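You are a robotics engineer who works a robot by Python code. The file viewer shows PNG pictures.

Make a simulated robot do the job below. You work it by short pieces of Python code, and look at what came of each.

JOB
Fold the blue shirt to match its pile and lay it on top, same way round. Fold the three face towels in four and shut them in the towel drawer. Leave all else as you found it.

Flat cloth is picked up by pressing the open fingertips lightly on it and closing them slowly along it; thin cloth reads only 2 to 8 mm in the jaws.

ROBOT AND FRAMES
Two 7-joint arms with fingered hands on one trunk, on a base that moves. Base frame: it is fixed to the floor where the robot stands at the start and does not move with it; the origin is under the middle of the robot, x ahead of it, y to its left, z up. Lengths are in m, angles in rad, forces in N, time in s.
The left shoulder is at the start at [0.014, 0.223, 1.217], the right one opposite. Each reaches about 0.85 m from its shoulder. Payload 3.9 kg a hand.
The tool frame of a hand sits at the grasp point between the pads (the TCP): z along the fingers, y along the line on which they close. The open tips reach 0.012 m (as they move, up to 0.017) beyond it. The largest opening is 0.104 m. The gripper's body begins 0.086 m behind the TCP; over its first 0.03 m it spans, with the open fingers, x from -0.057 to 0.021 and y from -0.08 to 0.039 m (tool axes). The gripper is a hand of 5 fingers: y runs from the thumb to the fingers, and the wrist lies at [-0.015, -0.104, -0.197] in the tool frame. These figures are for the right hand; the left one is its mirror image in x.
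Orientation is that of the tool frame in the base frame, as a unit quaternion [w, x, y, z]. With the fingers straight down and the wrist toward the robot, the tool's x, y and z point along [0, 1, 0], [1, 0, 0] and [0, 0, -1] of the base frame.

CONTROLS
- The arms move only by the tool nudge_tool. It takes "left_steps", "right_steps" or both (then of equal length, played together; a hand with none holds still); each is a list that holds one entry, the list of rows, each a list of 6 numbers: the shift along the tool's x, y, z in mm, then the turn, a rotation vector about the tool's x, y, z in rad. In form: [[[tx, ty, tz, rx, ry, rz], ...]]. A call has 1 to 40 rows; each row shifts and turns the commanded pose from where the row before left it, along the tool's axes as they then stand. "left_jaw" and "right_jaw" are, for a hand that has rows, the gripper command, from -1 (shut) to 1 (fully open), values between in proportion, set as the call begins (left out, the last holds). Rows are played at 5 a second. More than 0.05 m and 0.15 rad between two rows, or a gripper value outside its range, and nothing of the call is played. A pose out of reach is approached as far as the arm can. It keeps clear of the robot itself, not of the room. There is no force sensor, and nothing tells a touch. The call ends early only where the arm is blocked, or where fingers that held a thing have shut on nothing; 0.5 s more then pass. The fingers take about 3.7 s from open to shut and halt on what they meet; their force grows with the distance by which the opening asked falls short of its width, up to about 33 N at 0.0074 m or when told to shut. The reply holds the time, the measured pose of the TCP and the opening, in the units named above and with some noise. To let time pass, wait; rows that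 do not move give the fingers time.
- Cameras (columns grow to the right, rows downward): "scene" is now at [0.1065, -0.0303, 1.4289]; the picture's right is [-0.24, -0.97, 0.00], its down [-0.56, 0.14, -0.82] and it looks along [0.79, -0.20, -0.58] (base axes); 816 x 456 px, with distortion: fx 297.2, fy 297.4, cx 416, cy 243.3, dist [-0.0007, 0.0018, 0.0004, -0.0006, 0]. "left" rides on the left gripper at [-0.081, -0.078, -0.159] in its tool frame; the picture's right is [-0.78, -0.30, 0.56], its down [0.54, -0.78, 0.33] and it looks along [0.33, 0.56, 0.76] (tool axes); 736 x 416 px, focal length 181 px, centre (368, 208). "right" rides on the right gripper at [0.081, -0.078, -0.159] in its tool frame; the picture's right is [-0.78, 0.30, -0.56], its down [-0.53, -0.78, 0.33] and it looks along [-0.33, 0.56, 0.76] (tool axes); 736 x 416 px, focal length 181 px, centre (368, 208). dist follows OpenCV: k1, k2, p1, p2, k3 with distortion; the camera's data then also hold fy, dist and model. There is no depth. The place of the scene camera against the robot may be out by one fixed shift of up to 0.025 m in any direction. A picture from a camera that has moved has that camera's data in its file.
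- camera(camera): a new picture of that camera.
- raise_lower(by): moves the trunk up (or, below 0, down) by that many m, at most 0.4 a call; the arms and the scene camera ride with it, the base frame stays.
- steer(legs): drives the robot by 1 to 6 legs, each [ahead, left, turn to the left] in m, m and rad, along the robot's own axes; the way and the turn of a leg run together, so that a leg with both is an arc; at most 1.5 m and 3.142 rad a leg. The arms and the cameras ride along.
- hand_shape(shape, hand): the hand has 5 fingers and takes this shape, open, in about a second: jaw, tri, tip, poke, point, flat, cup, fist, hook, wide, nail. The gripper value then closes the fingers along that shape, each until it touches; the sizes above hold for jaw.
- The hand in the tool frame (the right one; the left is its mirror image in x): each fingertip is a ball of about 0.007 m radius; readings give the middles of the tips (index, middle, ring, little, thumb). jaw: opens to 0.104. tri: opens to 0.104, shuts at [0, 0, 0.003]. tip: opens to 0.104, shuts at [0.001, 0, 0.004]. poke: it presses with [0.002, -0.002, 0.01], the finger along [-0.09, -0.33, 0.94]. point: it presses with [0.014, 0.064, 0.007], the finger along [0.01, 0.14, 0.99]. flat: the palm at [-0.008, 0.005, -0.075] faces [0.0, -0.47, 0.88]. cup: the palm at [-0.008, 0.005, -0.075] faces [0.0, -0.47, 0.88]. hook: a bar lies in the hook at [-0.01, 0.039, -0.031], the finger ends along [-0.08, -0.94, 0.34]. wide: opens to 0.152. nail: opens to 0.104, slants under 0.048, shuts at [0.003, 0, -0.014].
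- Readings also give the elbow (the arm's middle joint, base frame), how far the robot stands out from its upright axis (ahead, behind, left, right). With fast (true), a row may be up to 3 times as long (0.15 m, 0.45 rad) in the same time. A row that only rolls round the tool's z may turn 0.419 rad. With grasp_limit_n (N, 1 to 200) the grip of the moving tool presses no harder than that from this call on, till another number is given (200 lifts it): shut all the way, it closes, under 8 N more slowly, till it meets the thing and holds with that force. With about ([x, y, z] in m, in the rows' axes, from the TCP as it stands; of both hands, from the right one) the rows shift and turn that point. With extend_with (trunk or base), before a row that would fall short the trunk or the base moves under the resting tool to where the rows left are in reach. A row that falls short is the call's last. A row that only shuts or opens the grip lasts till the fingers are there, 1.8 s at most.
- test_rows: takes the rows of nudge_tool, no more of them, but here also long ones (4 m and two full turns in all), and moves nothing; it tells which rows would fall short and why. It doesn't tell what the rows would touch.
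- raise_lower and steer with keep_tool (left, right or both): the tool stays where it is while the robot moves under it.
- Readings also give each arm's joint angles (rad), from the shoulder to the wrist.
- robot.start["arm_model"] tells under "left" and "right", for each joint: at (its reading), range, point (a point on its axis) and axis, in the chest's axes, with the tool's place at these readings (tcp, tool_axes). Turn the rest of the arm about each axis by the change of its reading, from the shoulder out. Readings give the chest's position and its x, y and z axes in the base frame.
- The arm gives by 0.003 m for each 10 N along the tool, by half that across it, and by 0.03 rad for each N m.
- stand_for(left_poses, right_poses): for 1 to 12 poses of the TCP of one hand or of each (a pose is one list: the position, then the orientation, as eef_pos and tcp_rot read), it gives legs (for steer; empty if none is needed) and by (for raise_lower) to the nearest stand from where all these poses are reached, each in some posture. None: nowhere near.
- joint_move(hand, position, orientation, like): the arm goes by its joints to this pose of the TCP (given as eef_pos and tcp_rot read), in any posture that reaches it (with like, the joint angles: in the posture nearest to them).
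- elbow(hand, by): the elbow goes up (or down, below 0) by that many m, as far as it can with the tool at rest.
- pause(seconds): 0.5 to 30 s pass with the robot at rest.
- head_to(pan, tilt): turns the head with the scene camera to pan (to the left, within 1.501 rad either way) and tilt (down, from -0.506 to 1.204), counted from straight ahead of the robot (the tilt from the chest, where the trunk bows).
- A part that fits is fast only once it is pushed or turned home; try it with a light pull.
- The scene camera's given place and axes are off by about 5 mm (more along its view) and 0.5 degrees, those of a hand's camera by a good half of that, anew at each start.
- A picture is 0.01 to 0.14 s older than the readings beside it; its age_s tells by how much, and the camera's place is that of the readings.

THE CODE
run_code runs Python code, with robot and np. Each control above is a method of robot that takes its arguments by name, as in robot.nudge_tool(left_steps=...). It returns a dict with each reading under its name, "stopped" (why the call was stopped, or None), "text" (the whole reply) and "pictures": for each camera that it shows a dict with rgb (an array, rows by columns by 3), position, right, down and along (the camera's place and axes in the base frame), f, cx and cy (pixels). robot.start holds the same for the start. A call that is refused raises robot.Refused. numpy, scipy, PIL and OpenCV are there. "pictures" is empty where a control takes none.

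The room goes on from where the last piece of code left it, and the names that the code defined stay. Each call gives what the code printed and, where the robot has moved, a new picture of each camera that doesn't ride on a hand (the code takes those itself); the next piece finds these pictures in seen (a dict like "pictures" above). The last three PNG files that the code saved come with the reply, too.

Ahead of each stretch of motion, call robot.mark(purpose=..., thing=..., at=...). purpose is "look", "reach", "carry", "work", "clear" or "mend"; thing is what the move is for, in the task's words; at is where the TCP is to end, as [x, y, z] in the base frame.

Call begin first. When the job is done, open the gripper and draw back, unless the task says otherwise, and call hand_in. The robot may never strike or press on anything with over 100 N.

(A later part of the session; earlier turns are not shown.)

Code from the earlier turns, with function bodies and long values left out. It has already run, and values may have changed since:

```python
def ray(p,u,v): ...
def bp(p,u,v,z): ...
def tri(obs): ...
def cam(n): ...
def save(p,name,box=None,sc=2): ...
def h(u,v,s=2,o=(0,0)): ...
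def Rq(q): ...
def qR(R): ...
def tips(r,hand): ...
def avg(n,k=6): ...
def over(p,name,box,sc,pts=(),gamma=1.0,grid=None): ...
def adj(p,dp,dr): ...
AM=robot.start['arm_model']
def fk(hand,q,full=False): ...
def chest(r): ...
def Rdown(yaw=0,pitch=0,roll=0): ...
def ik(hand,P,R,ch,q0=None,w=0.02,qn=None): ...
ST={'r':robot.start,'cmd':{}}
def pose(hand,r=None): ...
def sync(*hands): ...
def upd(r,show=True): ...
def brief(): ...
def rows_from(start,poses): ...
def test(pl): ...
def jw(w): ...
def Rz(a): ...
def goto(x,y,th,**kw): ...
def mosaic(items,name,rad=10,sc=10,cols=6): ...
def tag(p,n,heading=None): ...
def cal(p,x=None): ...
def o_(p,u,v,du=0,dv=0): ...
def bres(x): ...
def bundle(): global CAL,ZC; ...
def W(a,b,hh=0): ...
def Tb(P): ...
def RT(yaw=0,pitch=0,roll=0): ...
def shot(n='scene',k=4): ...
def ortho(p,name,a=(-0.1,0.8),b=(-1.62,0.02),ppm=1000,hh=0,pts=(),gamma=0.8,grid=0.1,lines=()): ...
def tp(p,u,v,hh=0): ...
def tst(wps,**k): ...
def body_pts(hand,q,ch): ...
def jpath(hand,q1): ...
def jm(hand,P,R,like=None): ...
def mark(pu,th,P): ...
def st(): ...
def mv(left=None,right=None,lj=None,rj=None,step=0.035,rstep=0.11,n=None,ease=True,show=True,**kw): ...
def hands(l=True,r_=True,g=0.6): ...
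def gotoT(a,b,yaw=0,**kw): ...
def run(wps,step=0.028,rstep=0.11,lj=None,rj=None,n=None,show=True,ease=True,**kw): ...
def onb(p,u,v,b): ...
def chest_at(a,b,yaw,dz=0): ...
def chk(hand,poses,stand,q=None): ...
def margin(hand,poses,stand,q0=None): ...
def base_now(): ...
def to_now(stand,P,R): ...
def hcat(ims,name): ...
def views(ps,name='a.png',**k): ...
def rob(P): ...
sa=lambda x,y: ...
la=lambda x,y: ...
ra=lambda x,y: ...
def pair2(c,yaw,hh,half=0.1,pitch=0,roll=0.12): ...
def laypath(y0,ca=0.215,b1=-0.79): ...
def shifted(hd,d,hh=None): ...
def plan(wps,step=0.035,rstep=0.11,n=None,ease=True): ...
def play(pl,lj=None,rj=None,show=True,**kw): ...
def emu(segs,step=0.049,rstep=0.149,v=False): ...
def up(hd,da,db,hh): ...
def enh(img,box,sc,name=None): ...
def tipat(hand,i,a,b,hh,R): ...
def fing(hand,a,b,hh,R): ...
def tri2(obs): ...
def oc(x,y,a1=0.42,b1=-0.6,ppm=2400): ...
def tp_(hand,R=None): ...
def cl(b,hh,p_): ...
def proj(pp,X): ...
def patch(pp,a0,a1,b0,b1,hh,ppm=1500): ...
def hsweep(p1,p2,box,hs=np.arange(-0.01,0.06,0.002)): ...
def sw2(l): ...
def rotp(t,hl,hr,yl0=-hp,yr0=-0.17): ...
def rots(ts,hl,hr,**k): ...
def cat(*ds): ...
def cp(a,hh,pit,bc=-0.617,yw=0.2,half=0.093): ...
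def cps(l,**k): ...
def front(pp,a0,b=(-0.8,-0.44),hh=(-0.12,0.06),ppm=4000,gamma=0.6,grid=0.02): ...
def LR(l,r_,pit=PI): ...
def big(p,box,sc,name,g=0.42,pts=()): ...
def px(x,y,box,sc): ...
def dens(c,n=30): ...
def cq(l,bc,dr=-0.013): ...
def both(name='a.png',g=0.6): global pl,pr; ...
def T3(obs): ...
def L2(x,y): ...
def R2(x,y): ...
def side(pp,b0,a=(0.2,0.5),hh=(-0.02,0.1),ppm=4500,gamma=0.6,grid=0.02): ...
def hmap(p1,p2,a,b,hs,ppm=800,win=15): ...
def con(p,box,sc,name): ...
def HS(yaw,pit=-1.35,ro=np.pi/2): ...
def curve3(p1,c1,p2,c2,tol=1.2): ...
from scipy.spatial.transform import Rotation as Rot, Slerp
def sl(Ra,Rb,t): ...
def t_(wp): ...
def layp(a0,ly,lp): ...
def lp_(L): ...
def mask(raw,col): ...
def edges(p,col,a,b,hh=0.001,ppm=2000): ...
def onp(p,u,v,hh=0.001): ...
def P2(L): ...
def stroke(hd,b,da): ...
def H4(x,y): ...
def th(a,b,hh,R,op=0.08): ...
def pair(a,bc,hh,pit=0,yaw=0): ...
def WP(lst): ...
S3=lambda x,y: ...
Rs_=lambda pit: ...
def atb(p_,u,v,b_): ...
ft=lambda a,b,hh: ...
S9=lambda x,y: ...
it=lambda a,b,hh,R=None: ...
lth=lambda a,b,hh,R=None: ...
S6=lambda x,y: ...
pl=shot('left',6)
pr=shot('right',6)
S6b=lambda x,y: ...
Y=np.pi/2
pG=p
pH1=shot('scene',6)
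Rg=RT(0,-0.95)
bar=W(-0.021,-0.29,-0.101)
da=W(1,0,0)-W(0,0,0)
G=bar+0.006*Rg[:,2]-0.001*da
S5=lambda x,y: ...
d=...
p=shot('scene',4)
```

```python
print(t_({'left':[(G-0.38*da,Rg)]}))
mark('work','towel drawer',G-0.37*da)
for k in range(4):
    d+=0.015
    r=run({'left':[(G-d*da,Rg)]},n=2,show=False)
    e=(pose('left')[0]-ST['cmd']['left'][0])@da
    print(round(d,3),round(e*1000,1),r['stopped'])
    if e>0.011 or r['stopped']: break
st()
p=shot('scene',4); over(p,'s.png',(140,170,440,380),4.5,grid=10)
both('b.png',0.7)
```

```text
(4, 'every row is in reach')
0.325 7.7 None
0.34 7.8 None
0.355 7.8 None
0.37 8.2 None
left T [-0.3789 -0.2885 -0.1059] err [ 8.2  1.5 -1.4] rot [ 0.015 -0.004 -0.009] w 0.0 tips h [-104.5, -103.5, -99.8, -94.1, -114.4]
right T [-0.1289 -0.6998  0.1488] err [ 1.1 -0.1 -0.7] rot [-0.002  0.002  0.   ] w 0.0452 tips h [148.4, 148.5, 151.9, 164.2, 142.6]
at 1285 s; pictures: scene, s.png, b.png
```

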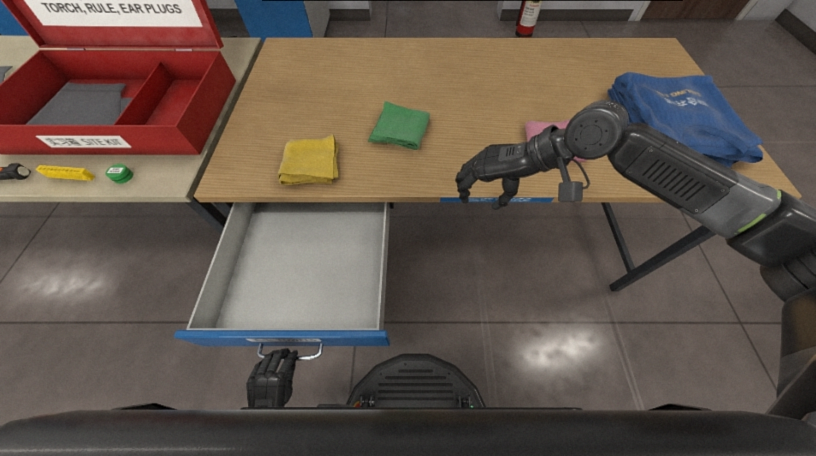

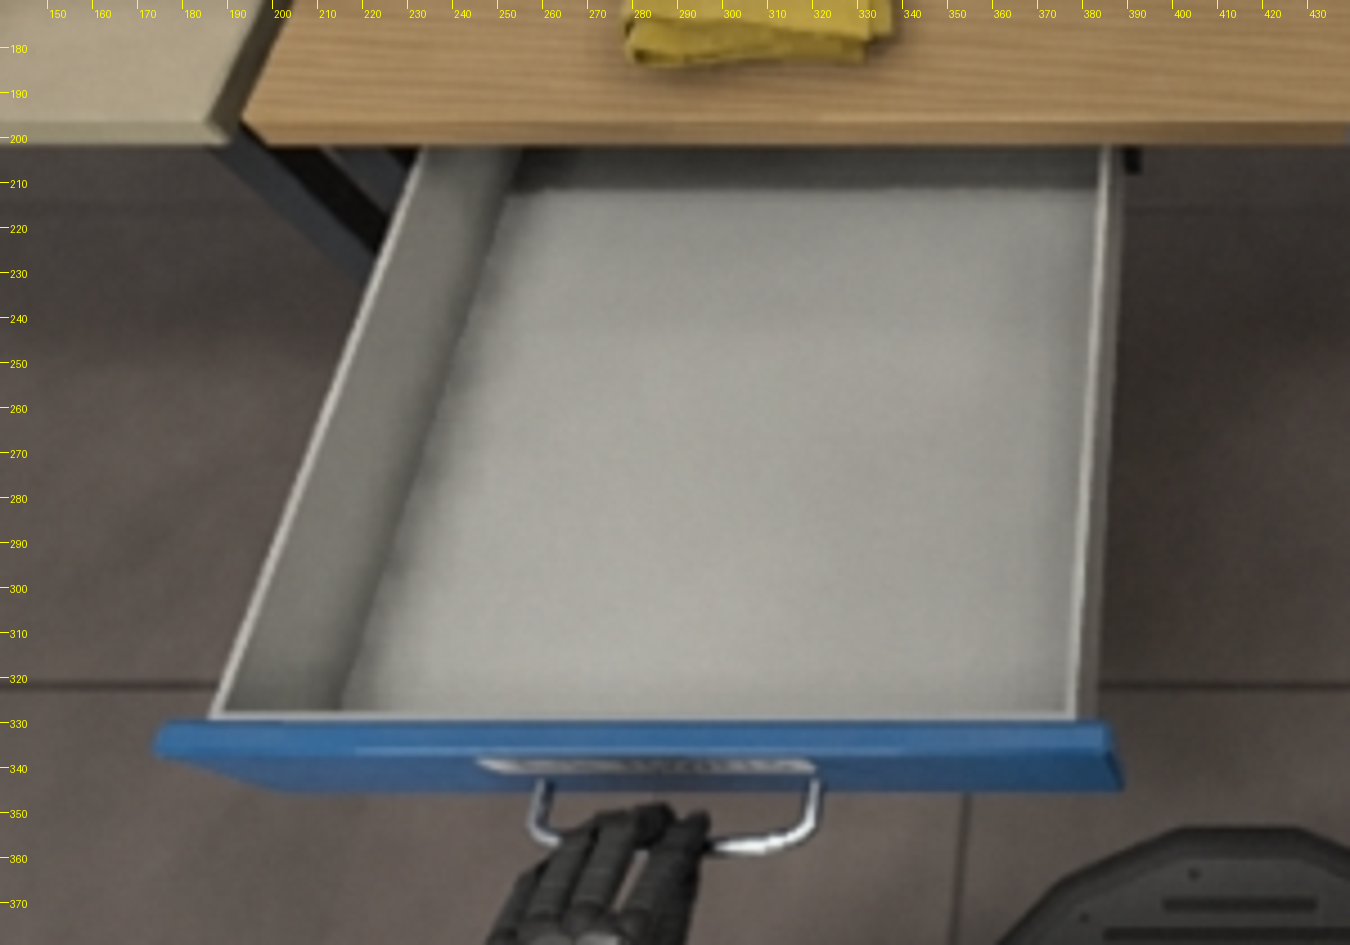

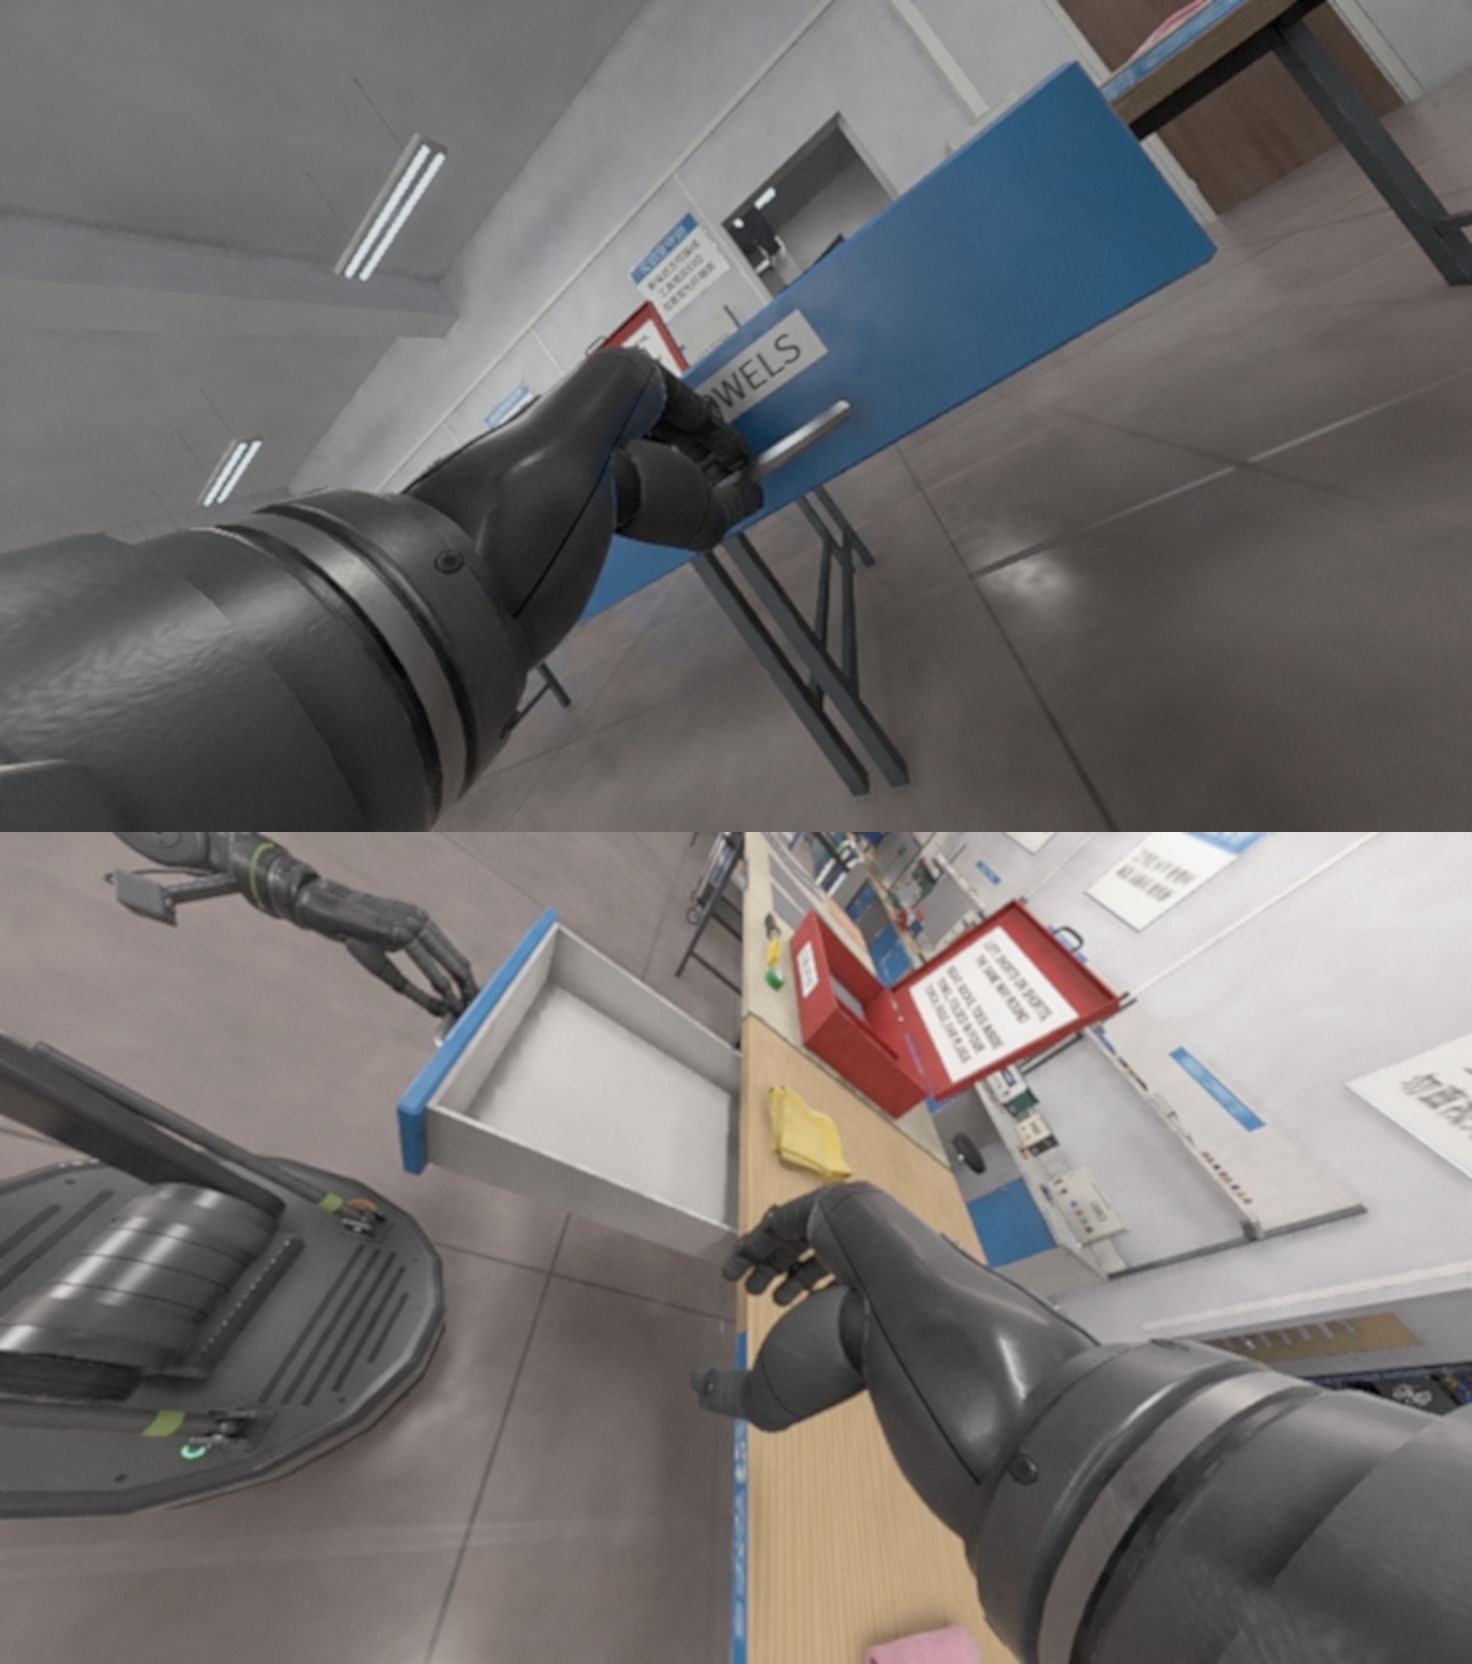

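```python
S45=lambda x,y:(p,140+x/4.5-0.5,170+y/4.5-0.5)
print('inner top FL',T3([S45(222,711),R2(558,926)]))
print('inner top FR',T3([S45(1068,712),R2(437,1103)]))
print('floor FL',T3([S45(341,708),R2(550,980)]))
print('panel right top',T3([S45(1110,722),R2(418,1110)]))
def rel(X):
    bx,by,bt=ST['r']['robot x, y, heading']; return np.round(Rz(-bt)@(X-np.array([bx,by,0])),3)
X,_=tri([(p,367,399),R2(355,1222)]); print('strut foot',rel(X))
bx,by,bt=ST['r']['robot x, y, heading']
for yy in (0.15,0.17):
  for q in [(330,1203),(200,1130),(40,1050),(0,1040),(0,1100),(150,1185)]:
    pc,u,v=R2(*q); dd=Rz(-bt)@ray(pc,u,v); o=rel(np.array(pc['position'])); print(yy,q,np.round(o+dd*(yy-o[1])/dd[1],3))
```

```text
inner top FL (array([-0.331, -0.078, -0.041]), [[0.1, 0.3], [0.2, -0.0]])
inner top FR (array([-0.331, -0.488, -0.039]), [[-0.2, -0.4], [-0.7, 0.1]])
floor FL (array([-0.318, -0.093, -0.11 ]), [[1.0, 2.4], [2.0, -0.1]])
panel right top (array([-0.337, -0.509, -0.032]), [[-0.3, -0.5], [-1.0, 0.2]])
strut foot [0.098 0.152 0.295]
0.15 (330, 1203) [0.068 0.15  0.335]
0.15 (200, 1130) [-0.035  0.15   0.438]
0.15 (40, 1050) [-0.121  0.15   0.499]
0.15 (0, 1040) [-0.146  0.15   0.493]
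0.15 (0, 1100) [-0.205  0.15   0.365]
0.15 (150, 1185) [-0.145  0.15   0.227]
0.17 (330, 1203) [0.053 0.17  0.291]
0.17 (200, 1130) [-0.056  0.17   0.401]
0.17 (40, 1050) [-0.147  0.17   0.466]
0.17 (0, 1040) [-0.173  0.17   0.459]
0.17 (0, 1100) [-0.236  0.17   0.323]
0.17 (150, 1185) [-0.173  0.17   0.178]
at 1285 s; pictures: none, as the robot has not moved
```

```python
ortho(pG,'o.png',a=(0.0,0.42),b=(-1.1,-0.14),ppm=1500,hh=0.008,grid=0.05)
S_now=(-0.56,-0.57,0)
Gd=G-d*da
rel0=[(Gd-0.05*Rg[:,2],Rg),(W(-0.38,-0.27,0.02),RT(-0.2,-0.6)),(W(-0.22,-0.22,0.13),RT(-0.7,-0.2))]
for SB in [(-0.19,-0.78,0.0),(-0.19,-0.78,0.2),(-0.22,-0.78,0.35)]:
    yel=[(W(0.12,-0.225,0.08),RT(-Y,-0.1)),(W(0.12,-0.225,0.015),RT(-Y,-0.15)),(W(0.12,-0.27,0.17),RT(-Y,-0.0))]
    lay=[(W(-0.08,-0.42,0.06),RT(-Y,0.0)),(W(-0.08,-0.33,-0.10),RT(-Y,-0.4))]
    print(SB,emu([(S_now,{'left':rel0}),(SB,{'left':yel})]))
    print(SB,emu([(S_now,{'left':rel0}),(SB,{'left':yel[:1]+lay})]))
```

```text
(-0.19, -0.78, 0.0) (19, 'every row is in reach')
(-0.19, -0.78, 0.0) (24, 'every row is in reach')
(-0.19, -0.78, 0.2) (20, 'every row is in reach')
(-0.19, -0.78, 0.2) (25, 'every row is in reach')
(-0.22, -0.78, 0.35) (21, 'left hand would fall short: row 16, 17, 18, 19 (row 16: the arm is stretched; short by 0.01 m and 0.105 rad; another posture of the arm reaches the last pose')
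(-0.22, -0.78, 0.35) (26, 'left hand would fall short: row 16, 17 (row 16: the arm is stretched; short by 0.007 m and 0.105 rad; another posture of the arm reaches the last pose')
at 1285 s; pictures: scene, o.png
```

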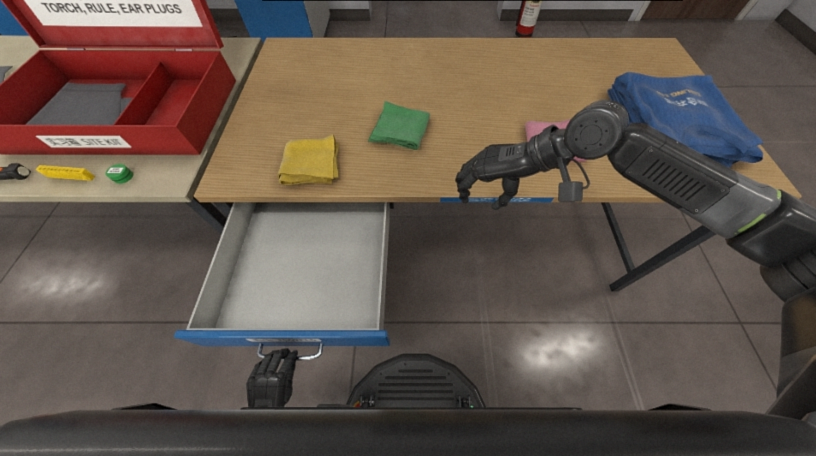

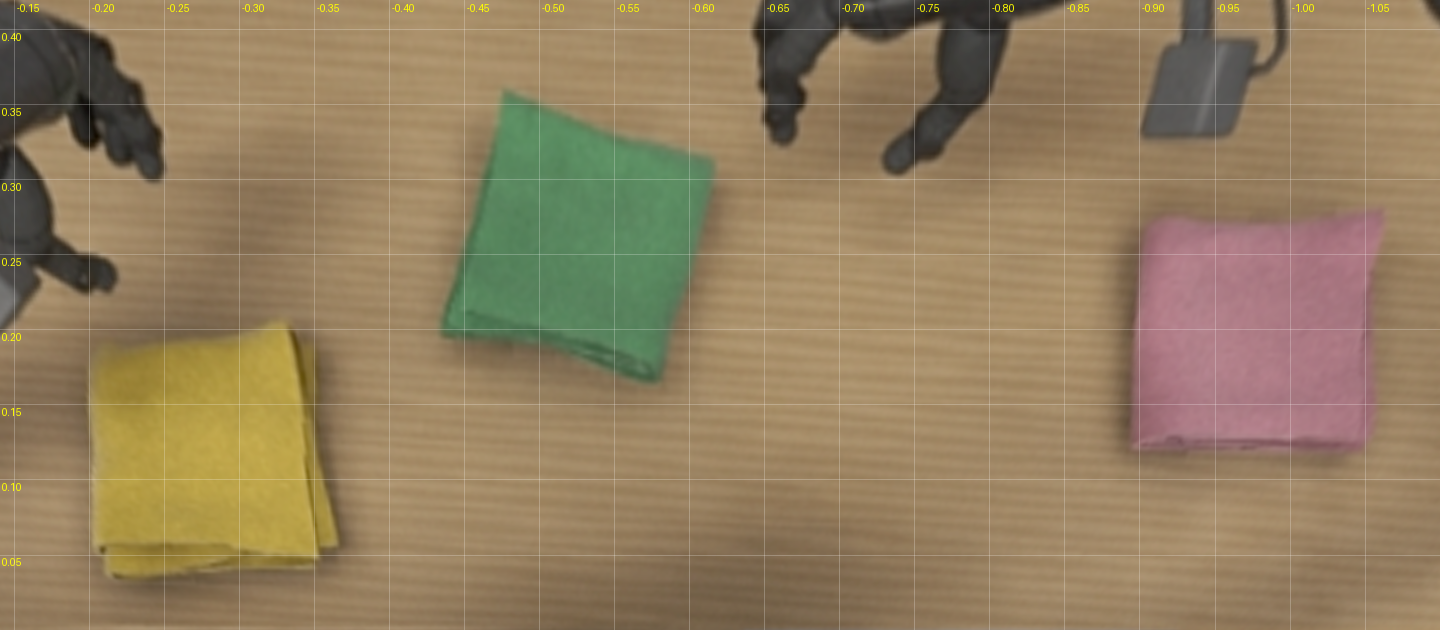

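```python
SB=(-0.19,-0.78,0.0)
rel0=[(Gd-0.05*Rg[:,2],Rg),(W(-0.39,-0.22,0.02),RT(-0.3,-0.6)),(W(-0.25,-0.025,0.12),RT(-Y,-0.12))]
tests={'pink':[(W(0.195,-0.925,0.1),RT(-Y,-0.1)),(W(0.195,-0.925,0.015),RT(-Y,-0.15)),(W(0.195,-0.97,0.17),RT(-Y,0))],
'green':[(W(0.245,-0.58,0.1),RT(-Y-0.27,0.1)),(W(0.245,-0.58,0.015),RT(-Y-0.27,0.15)),(W(0.25,-0.54,0.17),RT(-Y-0.27,0))],
'frontR':[(W(-0.1,-0.42,0.15),RT(-Y,0.0)),(W(-0.24,-0.45,0.05),RT(-Y,0.0)),(W(-0.24,-0.345,-0.10),RT(-Y,-0.35)),(W(-0.24,-0.30,-0.09),RT(-Y,-0.35)),(W(-0.24,-0.30,0.05),RT(-Y,-0.2))],
'leftM':[(W(-0.1,-0.2,0.15),RT(-Y,0.0)),(W(-0.16,-0.11,0.05),RT(-Y,0.0)),(W(-0.16,-0.22,-0.10),RT(-Y,0.3)),(W(-0.16,-0.26,-0.09),RT(-Y,0.3))]}
for k,v in tests.items(): print(k,emu([(S_now,{'left':rel0}),(SB,{'left':v})]))
rr=[(W(-0.15,-0.75,0.16),RT(1.2,-0.1)),(W(-0.2,-0.86,0.18),RT(0.9,-0.05)),(W(-0.24,-0.95,0.19),RT(0.7,0))]
print(t_({'left':rel0,'right':rr}))
```

```text
pink (33, 'left hand would fall short: row 8, 9, 10, 11, 12, 13, 14, 15, 16, 17, 18, 19, 20, 21, 22, 23, 24, 25, 26, 27, 28, 29, 30, 31, 32, 33 (row 8: joint 1, 7 at its end (1 is at the shoulder); short by 0.006 m and 0.017 rad; another posture of the arm reaches the last pose')
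green (26, 'left hand would fall short: row 9, 10, 11, 12, 13, 14, 15, 16, 17, 18, 19, 20, 21, 22, 23, 24, 25, 26 (row 9: joint 1, 7 at its end (1 is at the shoulder); short by 0.033 m and 0.14 rad; another posture of the arm reaches the last pose')
frontR (31, 'left hand would fall short: row 8, 9, 10, 11, 12, 13, 14, 15, 16, 17, 18, 26, 27, 28, 29 (row 8: joint 1, 7 at its end (1 is at the shoulder); short by 0.007 m and 0.017 rad; another posture of the arm reaches the last pose')
leftM (26, 'left hand would fall short: row 9, 10, 11, 12, 13, 14, 15, 16, 22, 23, 24, 25 (row 9: joint 1, 7 at its end (1 is at the shoulder); short by 0.031 m and 0.14 rad; another posture of the arm reaches the last pose')
(22, 'left hand would fall short: row 15, 16, 17, 18, 19, 20, 21 (row 15: joint 1, 7 at its end (1 is at the shoulder); short by 0.019 m and 0.087 rad; another posture of the arm reaches the last pose')
at 1285 s; pictures: scene
```

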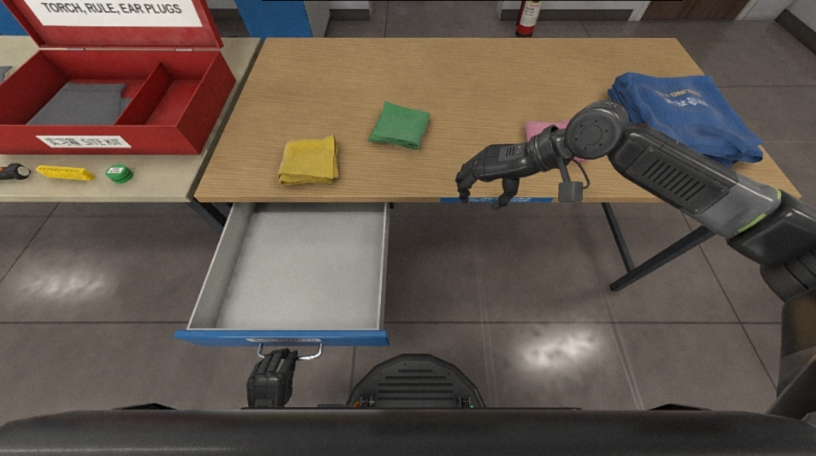

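```python
rel0=[(Gd-0.05*Rg[:,2],Rg),(W(-0.38,-0.27,0.02),RT(-0.2,-0.6)),(W(-0.22,-0.22,0.13),RT(-0.7,-0.2))]
for k,v in tests.items(): print(k,emu([(S_now,{'left':rel0}),(SB,{'left':v})]))
for fin in [(W(-0.25,-0.025,0.12),RT(-Y,-0.12)),(W(-0.24,-0.06,0.12),RT(-1.4,-0.12))]:
    print(t_({'left':rel0+[fin],'right':rr+[rr[-1]]}))
```

```text
pink (24, 'left hand would fall short: row 23, 24 (row 23: the arm would meet the other arm; short by 0.036 m and 0.035 rad; another posture of the arm reaches the last pose')
green (21, 'every row is in reach')
frontR (26, 'every row is in reach')
leftM (23, 'every row is in reach')
(24, 'every row is in reach')
(23, 'every row is in reach')
at 1285 s; pictures: scene
```

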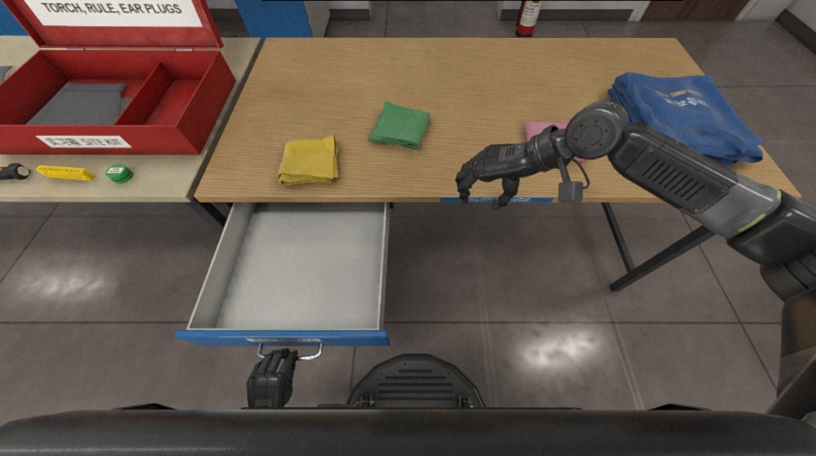

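```python
Gd=G-(d-0.008)*da
mark('clear','towel drawer',Gd-0.05*Rg[:,2])
mv(left=[(Gd,Rg)],n=5,lj=0.032,show=False)
print(ST['r']['left_width'])
wl=[(Gd-0.05*Rg[:,2],Rg),(W(-0.38,-0.27,0.02),RT(-0.2,-0.6)),(W(-0.23,-0.2,0.125),RT(-0.8,-0.2)),(W(-0.25,-0.025,0.12),RT(-Y,-0.12))]
P0,R0=ST['cmd']['right']
wr=[(P0,R0)]+rr
mark('reach','yellow face towel',W(0.12,-0.235,0.12))
run({'left':wl,'right':wr},step=0.034,rstep=0.13)
p=shot('scene',4); over(p,'s.png',(140,100,440,380),3.5,grid=10)
both('b.png',0.7)
```

```text
0.0346
NOT RUN: left hand would fall short: row 10, 11, 12, 13, 14, 15, 16, 17 (row 10: joint 7 at its end (1 is at the shoulder); short by 0.011 m and 0.052 rad; another posture of the arm reaches the last pose; with extend_with the robot looks for a place from which the rows are in reach)
Traceback (most recent call last):
  File "code308", line 10, in <module>
    run({'left':wl,'right':wr},step=0.034,rstep=0.13)
    ~~~^^^^^^^^^^^^^^^^^^^^^^^^^^^^^^^^^^^^^^^^^^^^^^
  File "code29", line 6, in run
    print('NOT RUN:',' | '.join(l for l in rr['text'].split('\n') if 'fingertips at' not in l)); raise RuntimeError('out of reach')
                                                                                                 ^^^^^^^^^^^^^^^^^^^^^^^^^^^^^^^^^^
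RuntimeError: out of reach
at 1286 s; pictures: scene
```

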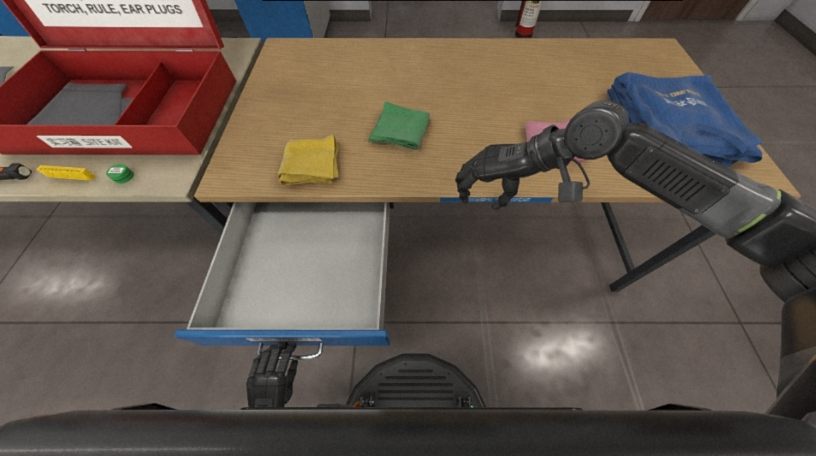

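```python
brief()
for m1 in [(W(-0.38,-0.27,0.02),RT(-0.2,-0.6)),(W(-0.385,-0.28,0.02),RT(-0.05,-0.65))]:
  for m2 in [(W(-0.22,-0.22,0.13),RT(-0.7,-0.2)),(W(-0.21,-0.24,0.11),RT(-0.4,-0.35)),(W(-0.19,-0.22,0.11),RT(-0.6,-0.35))]:
    wl=[(Gd-0.05*Rg[:,2],Rg),m1,m2,(W(-0.25,-0.025,0.12),RT(-Y,-0.12))]
    print(t_({'left':wl,'right':wr}))
```

```text
t 1286.2 stopped None base [0.0969, -0.7241, -0.061] chest [0.0677, -0.7232, 1.2181] out [0.5, 0.35, 0.51, 0.54]
  left [0.2939, -0.455, 0.6805] w 0.0346 err [-0.   0.6  1. ] q [0.007, 0.785, -1.728, 1.36, -1.55, -1.756, 2.566] el [0.131, -0.286, 0.973]
  right [0.5177, -0.8797, 0.9334] w 0.0452 err [-0.5 -0.3 -0.1] q [0.995, 0.894, -1.112, 1.847, 1.58, -0.981, -0.541] el [0.266, -1.204, 1.104]
(24, 'every row is in reach')
(27, 'every row is in reach')
(25, 'nd would fall short: row 14, 15, 16, 17, 18, 19, 20, 21, 22, 23, 24 (row 14: joint 7 at its end (1 is at the shoulder); short by 0.012 m and 0.052 rad; another posture of the arm reaches the last pose')
(24, 'every row is in reach')
(27, 'every row is in reach')
(25, 'hand would fall short: row 14, 15, 16, 17, 18, 19, 20, 21, 22, 23, 24 (row 14: joint 7 at its end (1 is at the shoulder); short by 0.01 m and 0.07 rad; another posture of the arm reaches the last pose')
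at 1286 s; pictures: scene
```

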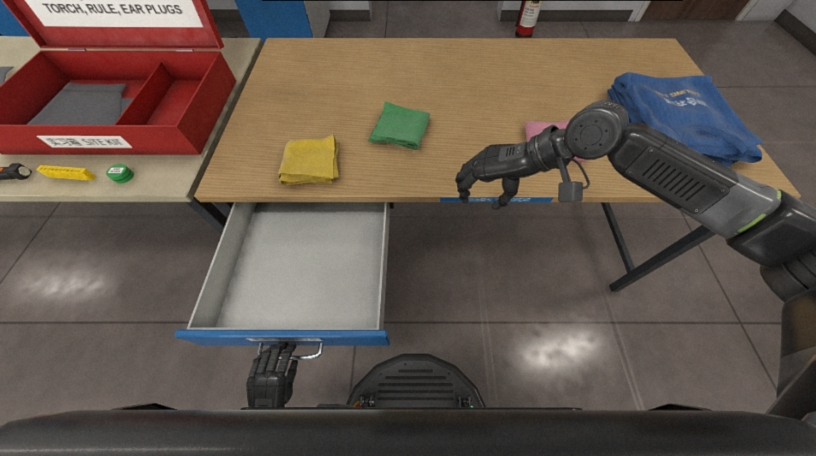

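```python
wl=[(Gd-0.05*Rg[:,2],Rg),(W(-0.385,-0.28,0.02),RT(-0.05,-0.62)),(W(-0.225,-0.24,0.115),RT(-0.45,-0.2)),(W(-0.25,-0.025,0.12),RT(-Y,-0.12))]
print(t_({'left':wl,'right':wr}))
run({'left':wl,'right':wr},step=0.032,rstep=0.125)
brief()
p=shot('scene',4); over(p,'s.png',(140,100,440,380),3.5,grid=10)
both('b.png',0.7)
```

```text
(25, 'every row is in reach')
t 1291.8
left T [-0.2505 -0.0242  0.12  ] err [-0.5  0.8  0. ] rot [-0.002  0.005  0.005] w 0.0346 tips h [119.1, 118.5, 122.5, 134.8, 114.2]
right T [-0.2394 -0.9501  0.1899] err [ 0.6 -0.1 -0.1] rot [-0.    -0.004  0.001] w 0.0452 tips h [186.6, 186.6, 190.1, 202.3, 186.7]
t 1291.8 stopped None base [0.097, -0.7241, -0.061] chest [0.0676, -0.7228, 1.2196] out [0.39, 0.35, 0.74, 0.61]
  left [0.4381, -0.198, 0.904] w 0.0346 err [-0.5  0.8  0. ] q [-1.031, 1.922, 0.133, 1.054, -0.183, 1.428, 0.756] el [0.25, -0.204, 1.26]
  right [0.3941, -1.1229, 0.9739] w 0.0452 err [ 0.6 -0.2 -0.1] q [0.796, 1.799, -1.077, 2.135, 1.883, -0.649, -0.522] el [0.041, -1.269, 1.267]
at 1292 s; pictures: scene, s.png, b.png
```

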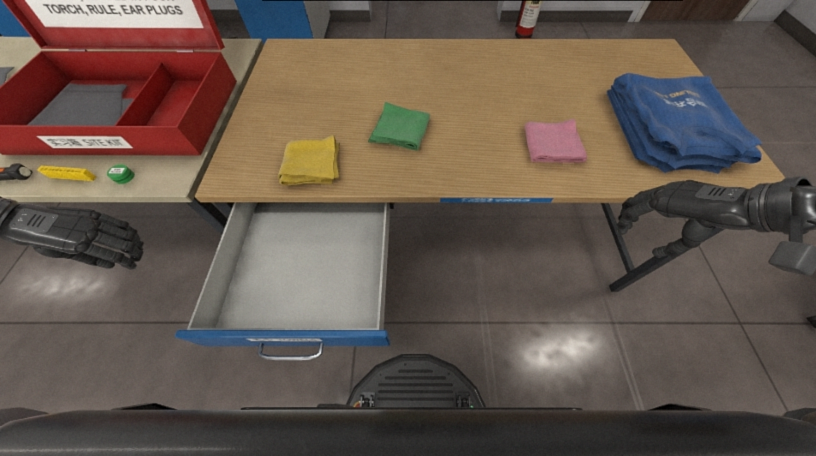

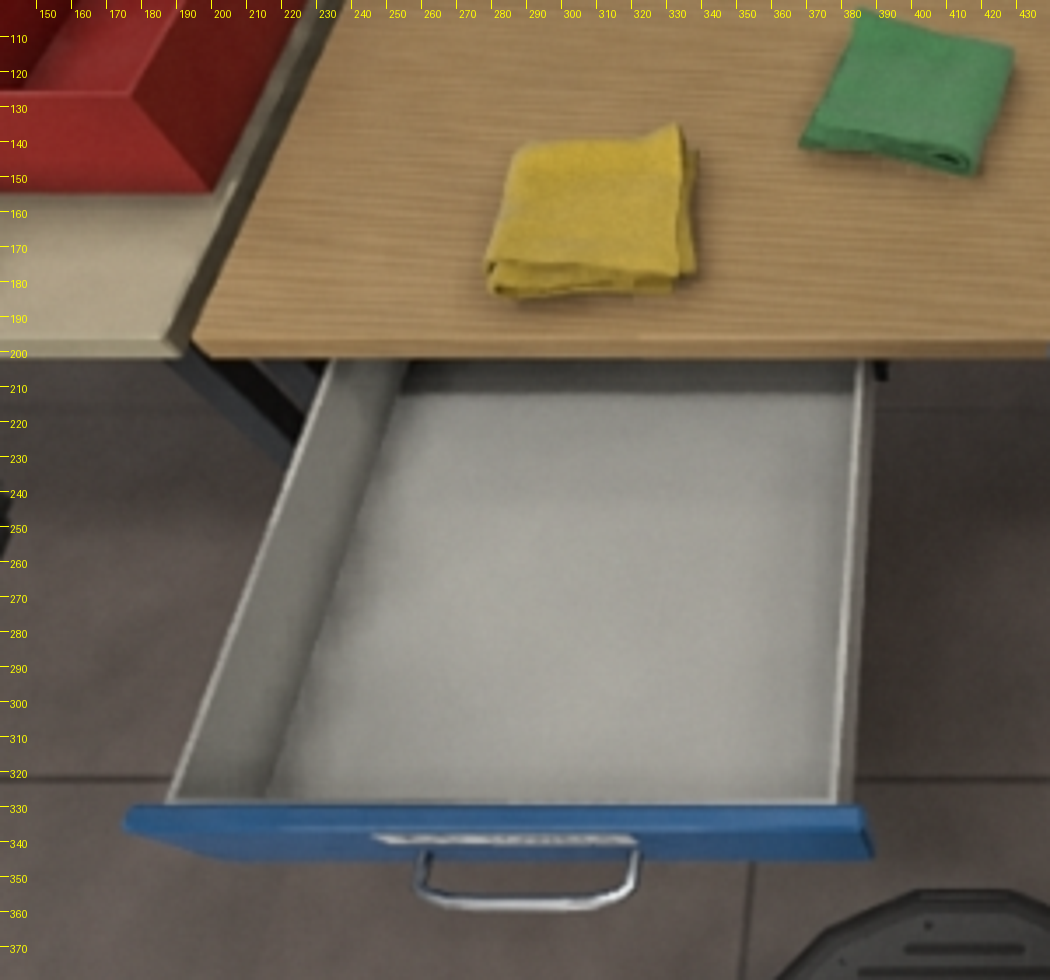

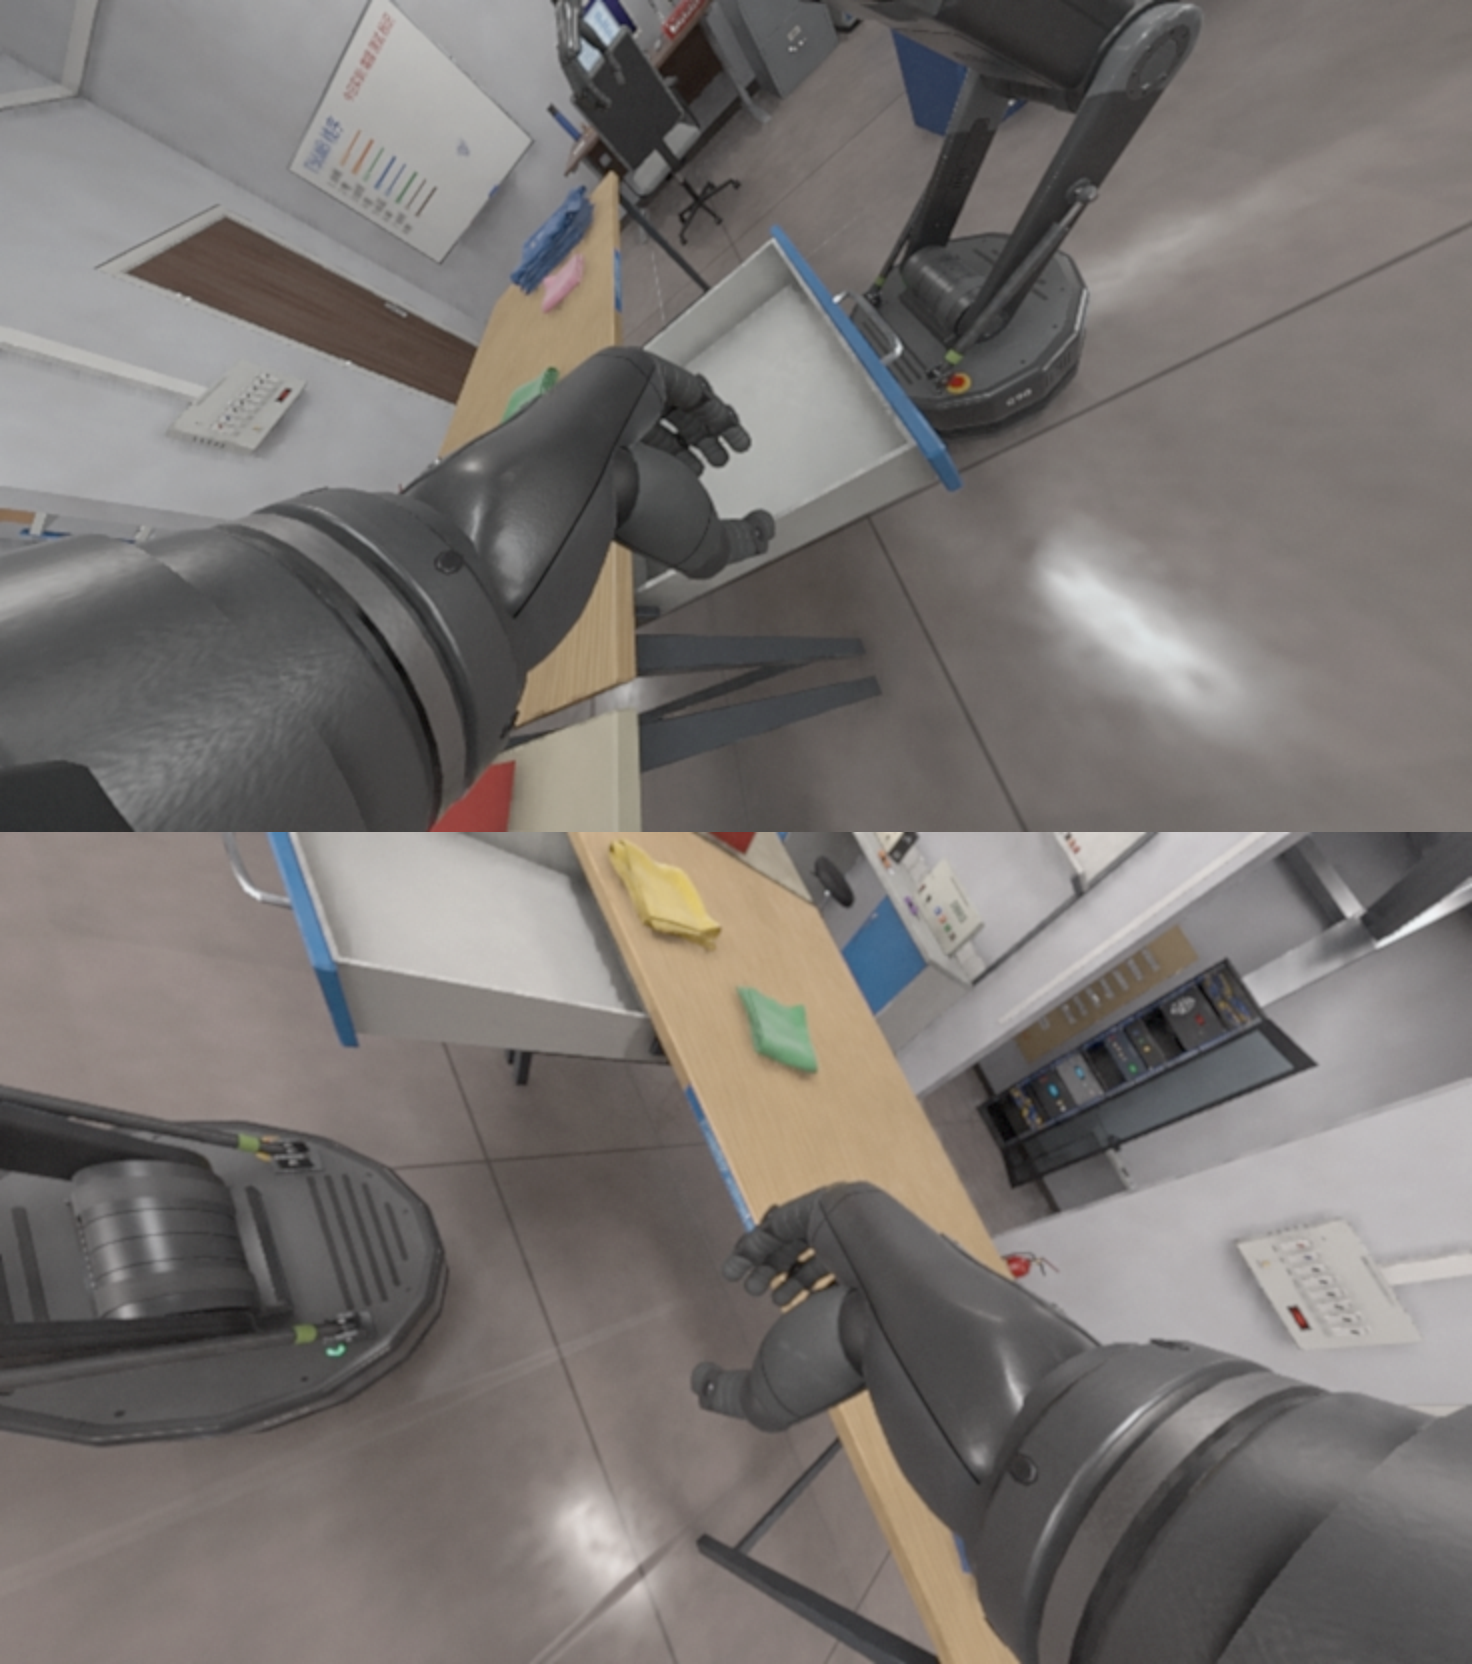

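```python
yel=[(W(0.12,-0.225,0.015),RT(-Y,-0.15)),(W(0.12,-0.27,0.17),RT(-Y,-0.0))]
lay=[(W(-0.08,-0.44,0.06),RT(-Y,0.0)),(W(-0.08,-0.345,-0.10),RT(-Y,-0.4))]
print(emu([(SB,{'left':yel+lay})]))
for k,v in tests.items(): print(k,emu([(SB,{'left':v})]))
```

```text
(16, 'left hand would fall short: row 1, 2, 3, 4 (row 1: joint 1 at its end (1 is at the shoulder); short by 0.045 m and 0.0 rad; another posture of the arm reaches the last pose')
pink (20, 'left hand would fall short: row 7, 8, 9, 10, 11, 12, 13, 14, 15, 16, 17, 18, 19, 20 (row 7: joint 1, 2 at its end (1 is at the shoulder); short by 0.032 m and 0.0 rad; another posture of the arm reaches the last pose')
green (13, 'left hand would fall short: row 7, 8, 9, 10, 11, 12 (row 7: joint 1, 2 at its end (1 is at the shoulder); short by 0.007 m and 0.017 rad; another posture of the arm reaches the last pose')
frontR (17, 'every row is in reach')
leftM (13, 'every row is in reach')
at 1292 s; pictures: scene
```

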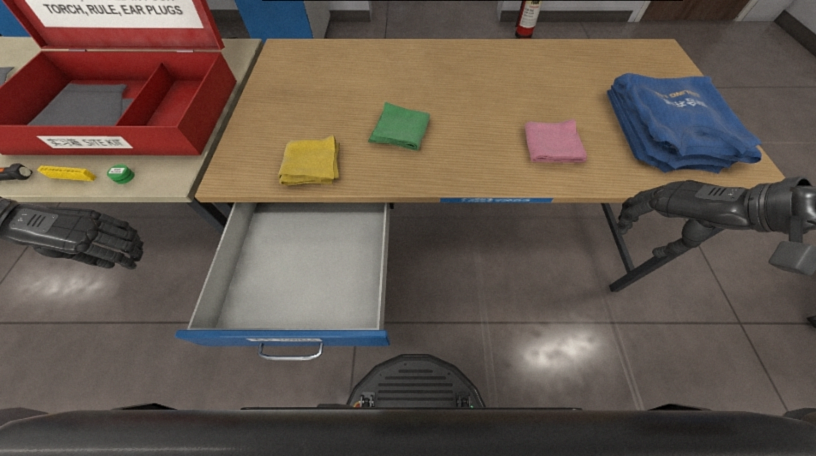

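```python
am=robot.start['arm_model']['left']
print(am)
print({k:v for k,v in ST['r'].items() if 'chest' in k})
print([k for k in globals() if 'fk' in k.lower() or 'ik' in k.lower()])
```

```text
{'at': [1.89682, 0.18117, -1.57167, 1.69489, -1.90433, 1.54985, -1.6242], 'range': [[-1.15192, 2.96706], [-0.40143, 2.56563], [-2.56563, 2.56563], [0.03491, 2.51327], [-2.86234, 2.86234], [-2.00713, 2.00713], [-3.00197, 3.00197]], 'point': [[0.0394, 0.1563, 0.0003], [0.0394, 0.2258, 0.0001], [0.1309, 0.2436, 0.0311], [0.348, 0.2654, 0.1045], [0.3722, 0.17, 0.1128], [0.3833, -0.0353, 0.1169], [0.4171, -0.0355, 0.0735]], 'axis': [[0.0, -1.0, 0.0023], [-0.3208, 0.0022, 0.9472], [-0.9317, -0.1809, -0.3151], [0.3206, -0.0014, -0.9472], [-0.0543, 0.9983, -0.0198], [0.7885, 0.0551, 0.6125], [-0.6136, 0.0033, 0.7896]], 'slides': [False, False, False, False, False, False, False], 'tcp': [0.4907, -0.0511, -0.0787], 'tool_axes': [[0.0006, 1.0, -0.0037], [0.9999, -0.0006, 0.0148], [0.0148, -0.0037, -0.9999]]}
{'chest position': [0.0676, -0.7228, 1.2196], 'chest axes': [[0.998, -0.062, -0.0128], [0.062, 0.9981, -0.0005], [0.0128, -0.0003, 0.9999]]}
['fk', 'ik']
at 1292 s; pictures: none, as the robot has not moved
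```

```python
ch=(np.array(ST['r']['chest position']),np.array(ST['r']['chest axes']).T)
rg=np.array(AM['left']['range'])
def selfmotion(hand,P,R,q0,sgn,N=80):
    c,Rc=ch; Pl=Rc.T@(np.array(P)-c); Rl=Rc.T@R; q=np.array(q0,float); out=[]; prev=None
    for k in range(N):
        for _ in range(3):
            p_,r_,pts,ax=fk(hand,q,True); J=np.vstack([np.cross(ax,p_-pts).T,ax.T])
            e=np.concatenate([Pl-p_,Rot.from_matrix(Rl@r_.T).as_rotvec()]); q=q+np.linalg.pinv(J)@e
        n_=np.linalg.svd(J)[2][-1]
        if prev is None: n_=n_*sgn*np.sign(n_[0])
        elif n_@prev<0: n_=-n_
        prev=n_; out.append((q.copy(),c+Rc@pts[3]))
        if (q<rg[:,0]-0.05).any() or (q>rg[:,1]+0.05).any(): break
        q=q+0.1*n_
    return out
q0=ST['r']['left_joint angles']; P,R=pose('left')
for q,e in selfmotion('left',P,R,q0,1)[::4]: print(np.round(q,2),Tb(e))
rng=np.random.default_rng(0)
for nm,(P_,R_) in [('yel',yel[0]),('pink',tests['pink'][1]),('green',tests['green'][1]),('layB',lay[1]),('frontR',tests['frontR'][2]),('leftM',tests['leftM'][1]),('leftM2',tests['leftM'][2])]:
    Pn,Rn=to_now(SB,P_,R_); print(nm)
    for qn in ([1.3,1.3,-1.7,1.5,0.6,-0.7,0.9],[1.0,1.3,-1.2,1.3,1.5,-1.0,-0.5],[0.3,1.5,-1.0,1.2,-1,1.3,1.5],[-1,1.9,0.1,1.0,-0.2,1.4,0.75]):
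        q,e1,e2=ik('left',Pn,Rn,ch,np.array(qn)); print('  ',np.round(q,2),round(e1,3),round(e2,3))
```

```text
[-1.02  1.92  0.13  1.07 -0.19  1.42  0.76] [-0.4398 -0.0377  0.4763]
[-1.02  2.05 -0.11  1.07  0.06  1.41  0.62] [-0.4098 -0.0533  0.4947]
[-1.07  2.19 -0.32  1.07  0.33  1.44  0.47] [-0.3758 -0.0745  0.504 ]
[-1.17  2.32 -0.51  1.07  0.6   1.51  0.33] [-0.3413 -0.0993  0.5016]
yel
   [ 1.24  1.14 -2.25  0.66 -0.19  1.5   0.63] 0.0 0.001
   [ 0.62  1.13 -0.87  0.66  2.14 -1.66 -2.28] 0.0 0.0
   [ 0.63  1.14 -0.89  0.66 -0.98  1.65  0.86] 0.0 0.0
   [-1.12  1.94  0.    1.2  -0.01  1.09  0.54] 0.034 0.167
pink
   [ 1.01  0.17 -1.55  1.36  1.43 -0.66 -0.56] 0.0 0.001
   [ 0.91  0.16 -1.39  1.36  1.32 -0.77 -0.6 ] 0.0 0.0
   [ 0.75  0.11 -1.15  1.36 -1.98  0.94  2.47] 0.0 0.0
   [-1.12  2.54  0.66  2.16  1.69  0.07 -0.28] 0.24 0.181
green
   [ 1.03  0.75 -1.37  1.41  1.69 -1.17 -1.33] 0.0 0.0
   [ 0.98  0.74 -1.28  1.41  1.64 -1.22 -1.33] 0.0 0.0
   [ 0.89  0.71 -1.14  1.41 -1.58  1.29  1.82] 0.0 0.0
   [-1.12  2.54  0.33  1.79 -0.2   0.37  1.13] 0.07 0.171
layB
   [ 0.65  1.24 -2.11  1.08  0.09  1.25  0.16] 0.0 0.0
   [-0.26  1.17 -0.67  1.08  2.57 -1.34 -2.63] 0.0 0.0
   [-0.2   1.2  -0.79  1.08 -0.5   1.32  0.48] 0.0 0.0
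   [-0.38  1.09 -0.38  1.08 -0.76  1.4   0.6 ] 0.0 0.0
frontR
   [ 0.32  1.32 -2.14  1.22  0.27  1.15 -0.25] 0.0 0.0
   [-0.96  0.85  0.19  1.22  2.1  -1.45 -2.68] 0.0 0.0
   [-0.61  1.31 -0.88  1.22 -0.18  1.14  0.02] 0.0 0.0
   [-0.94  1.14 -0.26  1.22 -0.56  1.22  0.24] 0.0 0.0
leftM
   [ 0.78  1.7  -2.01  0.93 -0.31  1.43  0.21] 0.0 0.0
   [ 1.95  1.94 -2.41  0.93  2.1  -1.66 -2.64] 0.0 0.001
   [ 0.22  1.68 -1.59  0.93 -0.16  1.41  0.14] 0.0 0.0
   [-0.95  1.76 -0.81  0.93  0.24  1.42 -0.06] 0.0 0.0
leftM2
   [ 0.77  1.58 -2.22  1.48 -0.25  0.45  0.26] 0.0 0.0
   [ 1.11  1.59 -2.54  1.49  2.83 -0.45 -2.83] 0.001 0.006
   [-0.05  1.58 -1.4   1.48 -0.23  0.45  0.25] 0.0 0.001
   [-1.12  1.59 -0.35  1.48 -0.17  0.45  0.2 ] 0.0 0.0
at 1292 s; pictures: none, as the robot has not moved
```

```python
SB=(-0.19,-0.755,0.0)
Pn,Rn=to_now(SB,W(0.12,-0.228,0.11),RT(-Y,-0.15))
q,e1,e2=ik('left',Pn,Rn,ch,np.array([0.63,1.14,-0.89,0.66,-0.98,1.65,0.86])); print(np.round(q,2),e1,e2,Tb(Pn))
qa=np.array(ST['r']['left_joint angles'])
for s in np.linspace(0,1,6):
    p_,r_,pts,ax=fk('left',qa+(q-qa)*s,True); print(round(s,1),Tb(ch[0]+ch[1]@p_),'elbow',Tb(ch[0]+ch[1]@pts[3]))
```

```text
[ 0.6   1.4  -0.87  1.11 -0.84  1.58  1.11] 2.058029666140733e-05 0.00011171060895021382 [-0.2489 -0.0432  0.11  ]
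0.0 [-0.2504 -0.022   0.1201] elbow [-0.4389 -0.0379  0.4751]
0.2 [-0.2787  0.0135  0.1429] elbow [-0.4816 -0.0265  0.4804]
0.4 [-0.3012  0.0245  0.1425] elbow [-0.5148 -0.0194  0.465 ]
0.6 [-0.3055  0.0143  0.1281] elbow [-0.5303 -0.0168  0.4365]
0.8 [-0.2872 -0.011   0.1131] elbow [-0.5245 -0.0185  0.4053]
1.0 [-0.2489 -0.0431  0.11  ] elbow [-0.4986 -0.0245  0.3824]
at 1292 s; pictures: none, as the robot has not moved
```

```python
qq=Rot.from_matrix(Rn).as_quat(); quat=[float(qq[3]),*map(float,qq[:3])]
mark('reach','yellow face towel',W(0.12,-0.228,0.11))
r=robot.joint_move(hand='left',position=[float(v) for v in Pn],orientation=quat,like=[float(v) for v in q]); upd(r,False); sync(); brief()
print(emu([(SB,{'left':yel+lay})]))
for k,v in tests.items(): print(k,emu([(SB,{'left':v})]))
```

```text
t 1295.3 stopped None base [0.097, -0.7241, -0.061] chest [0.0677, -0.7228, 1.2179] out [0.39, 0.35, 0.72, 0.61]
  left [0.4381, -0.2167, 0.8938] w 0.0346 err [0. 0. 0.] q [0.55, 1.393, -0.799, 1.107, -0.862, 1.6, 1.121] el [0.191, -0.187, 1.163]
  right [0.394, -1.1231, 0.9738] w 0.0452 err [0. 0. 0.] q [0.843, 1.798, -1.108, 2.136, 1.876, -0.665, -0.518] el [0.039, -1.269, 1.263]
(15, 'every row is in reach')
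pink (20, 'every row is in reach')
green (13, 'every row is in reach')
frontR (18, 'left hand would fall short: row 8 (row 8: joint 4 at its end (1 is at the shoulder); short by 0.01 m and 0.0 rad; another posture of the arm reaches the last pose')
leftM (13, 'every row is in reach')
at 1295 s; pictures: scene
```

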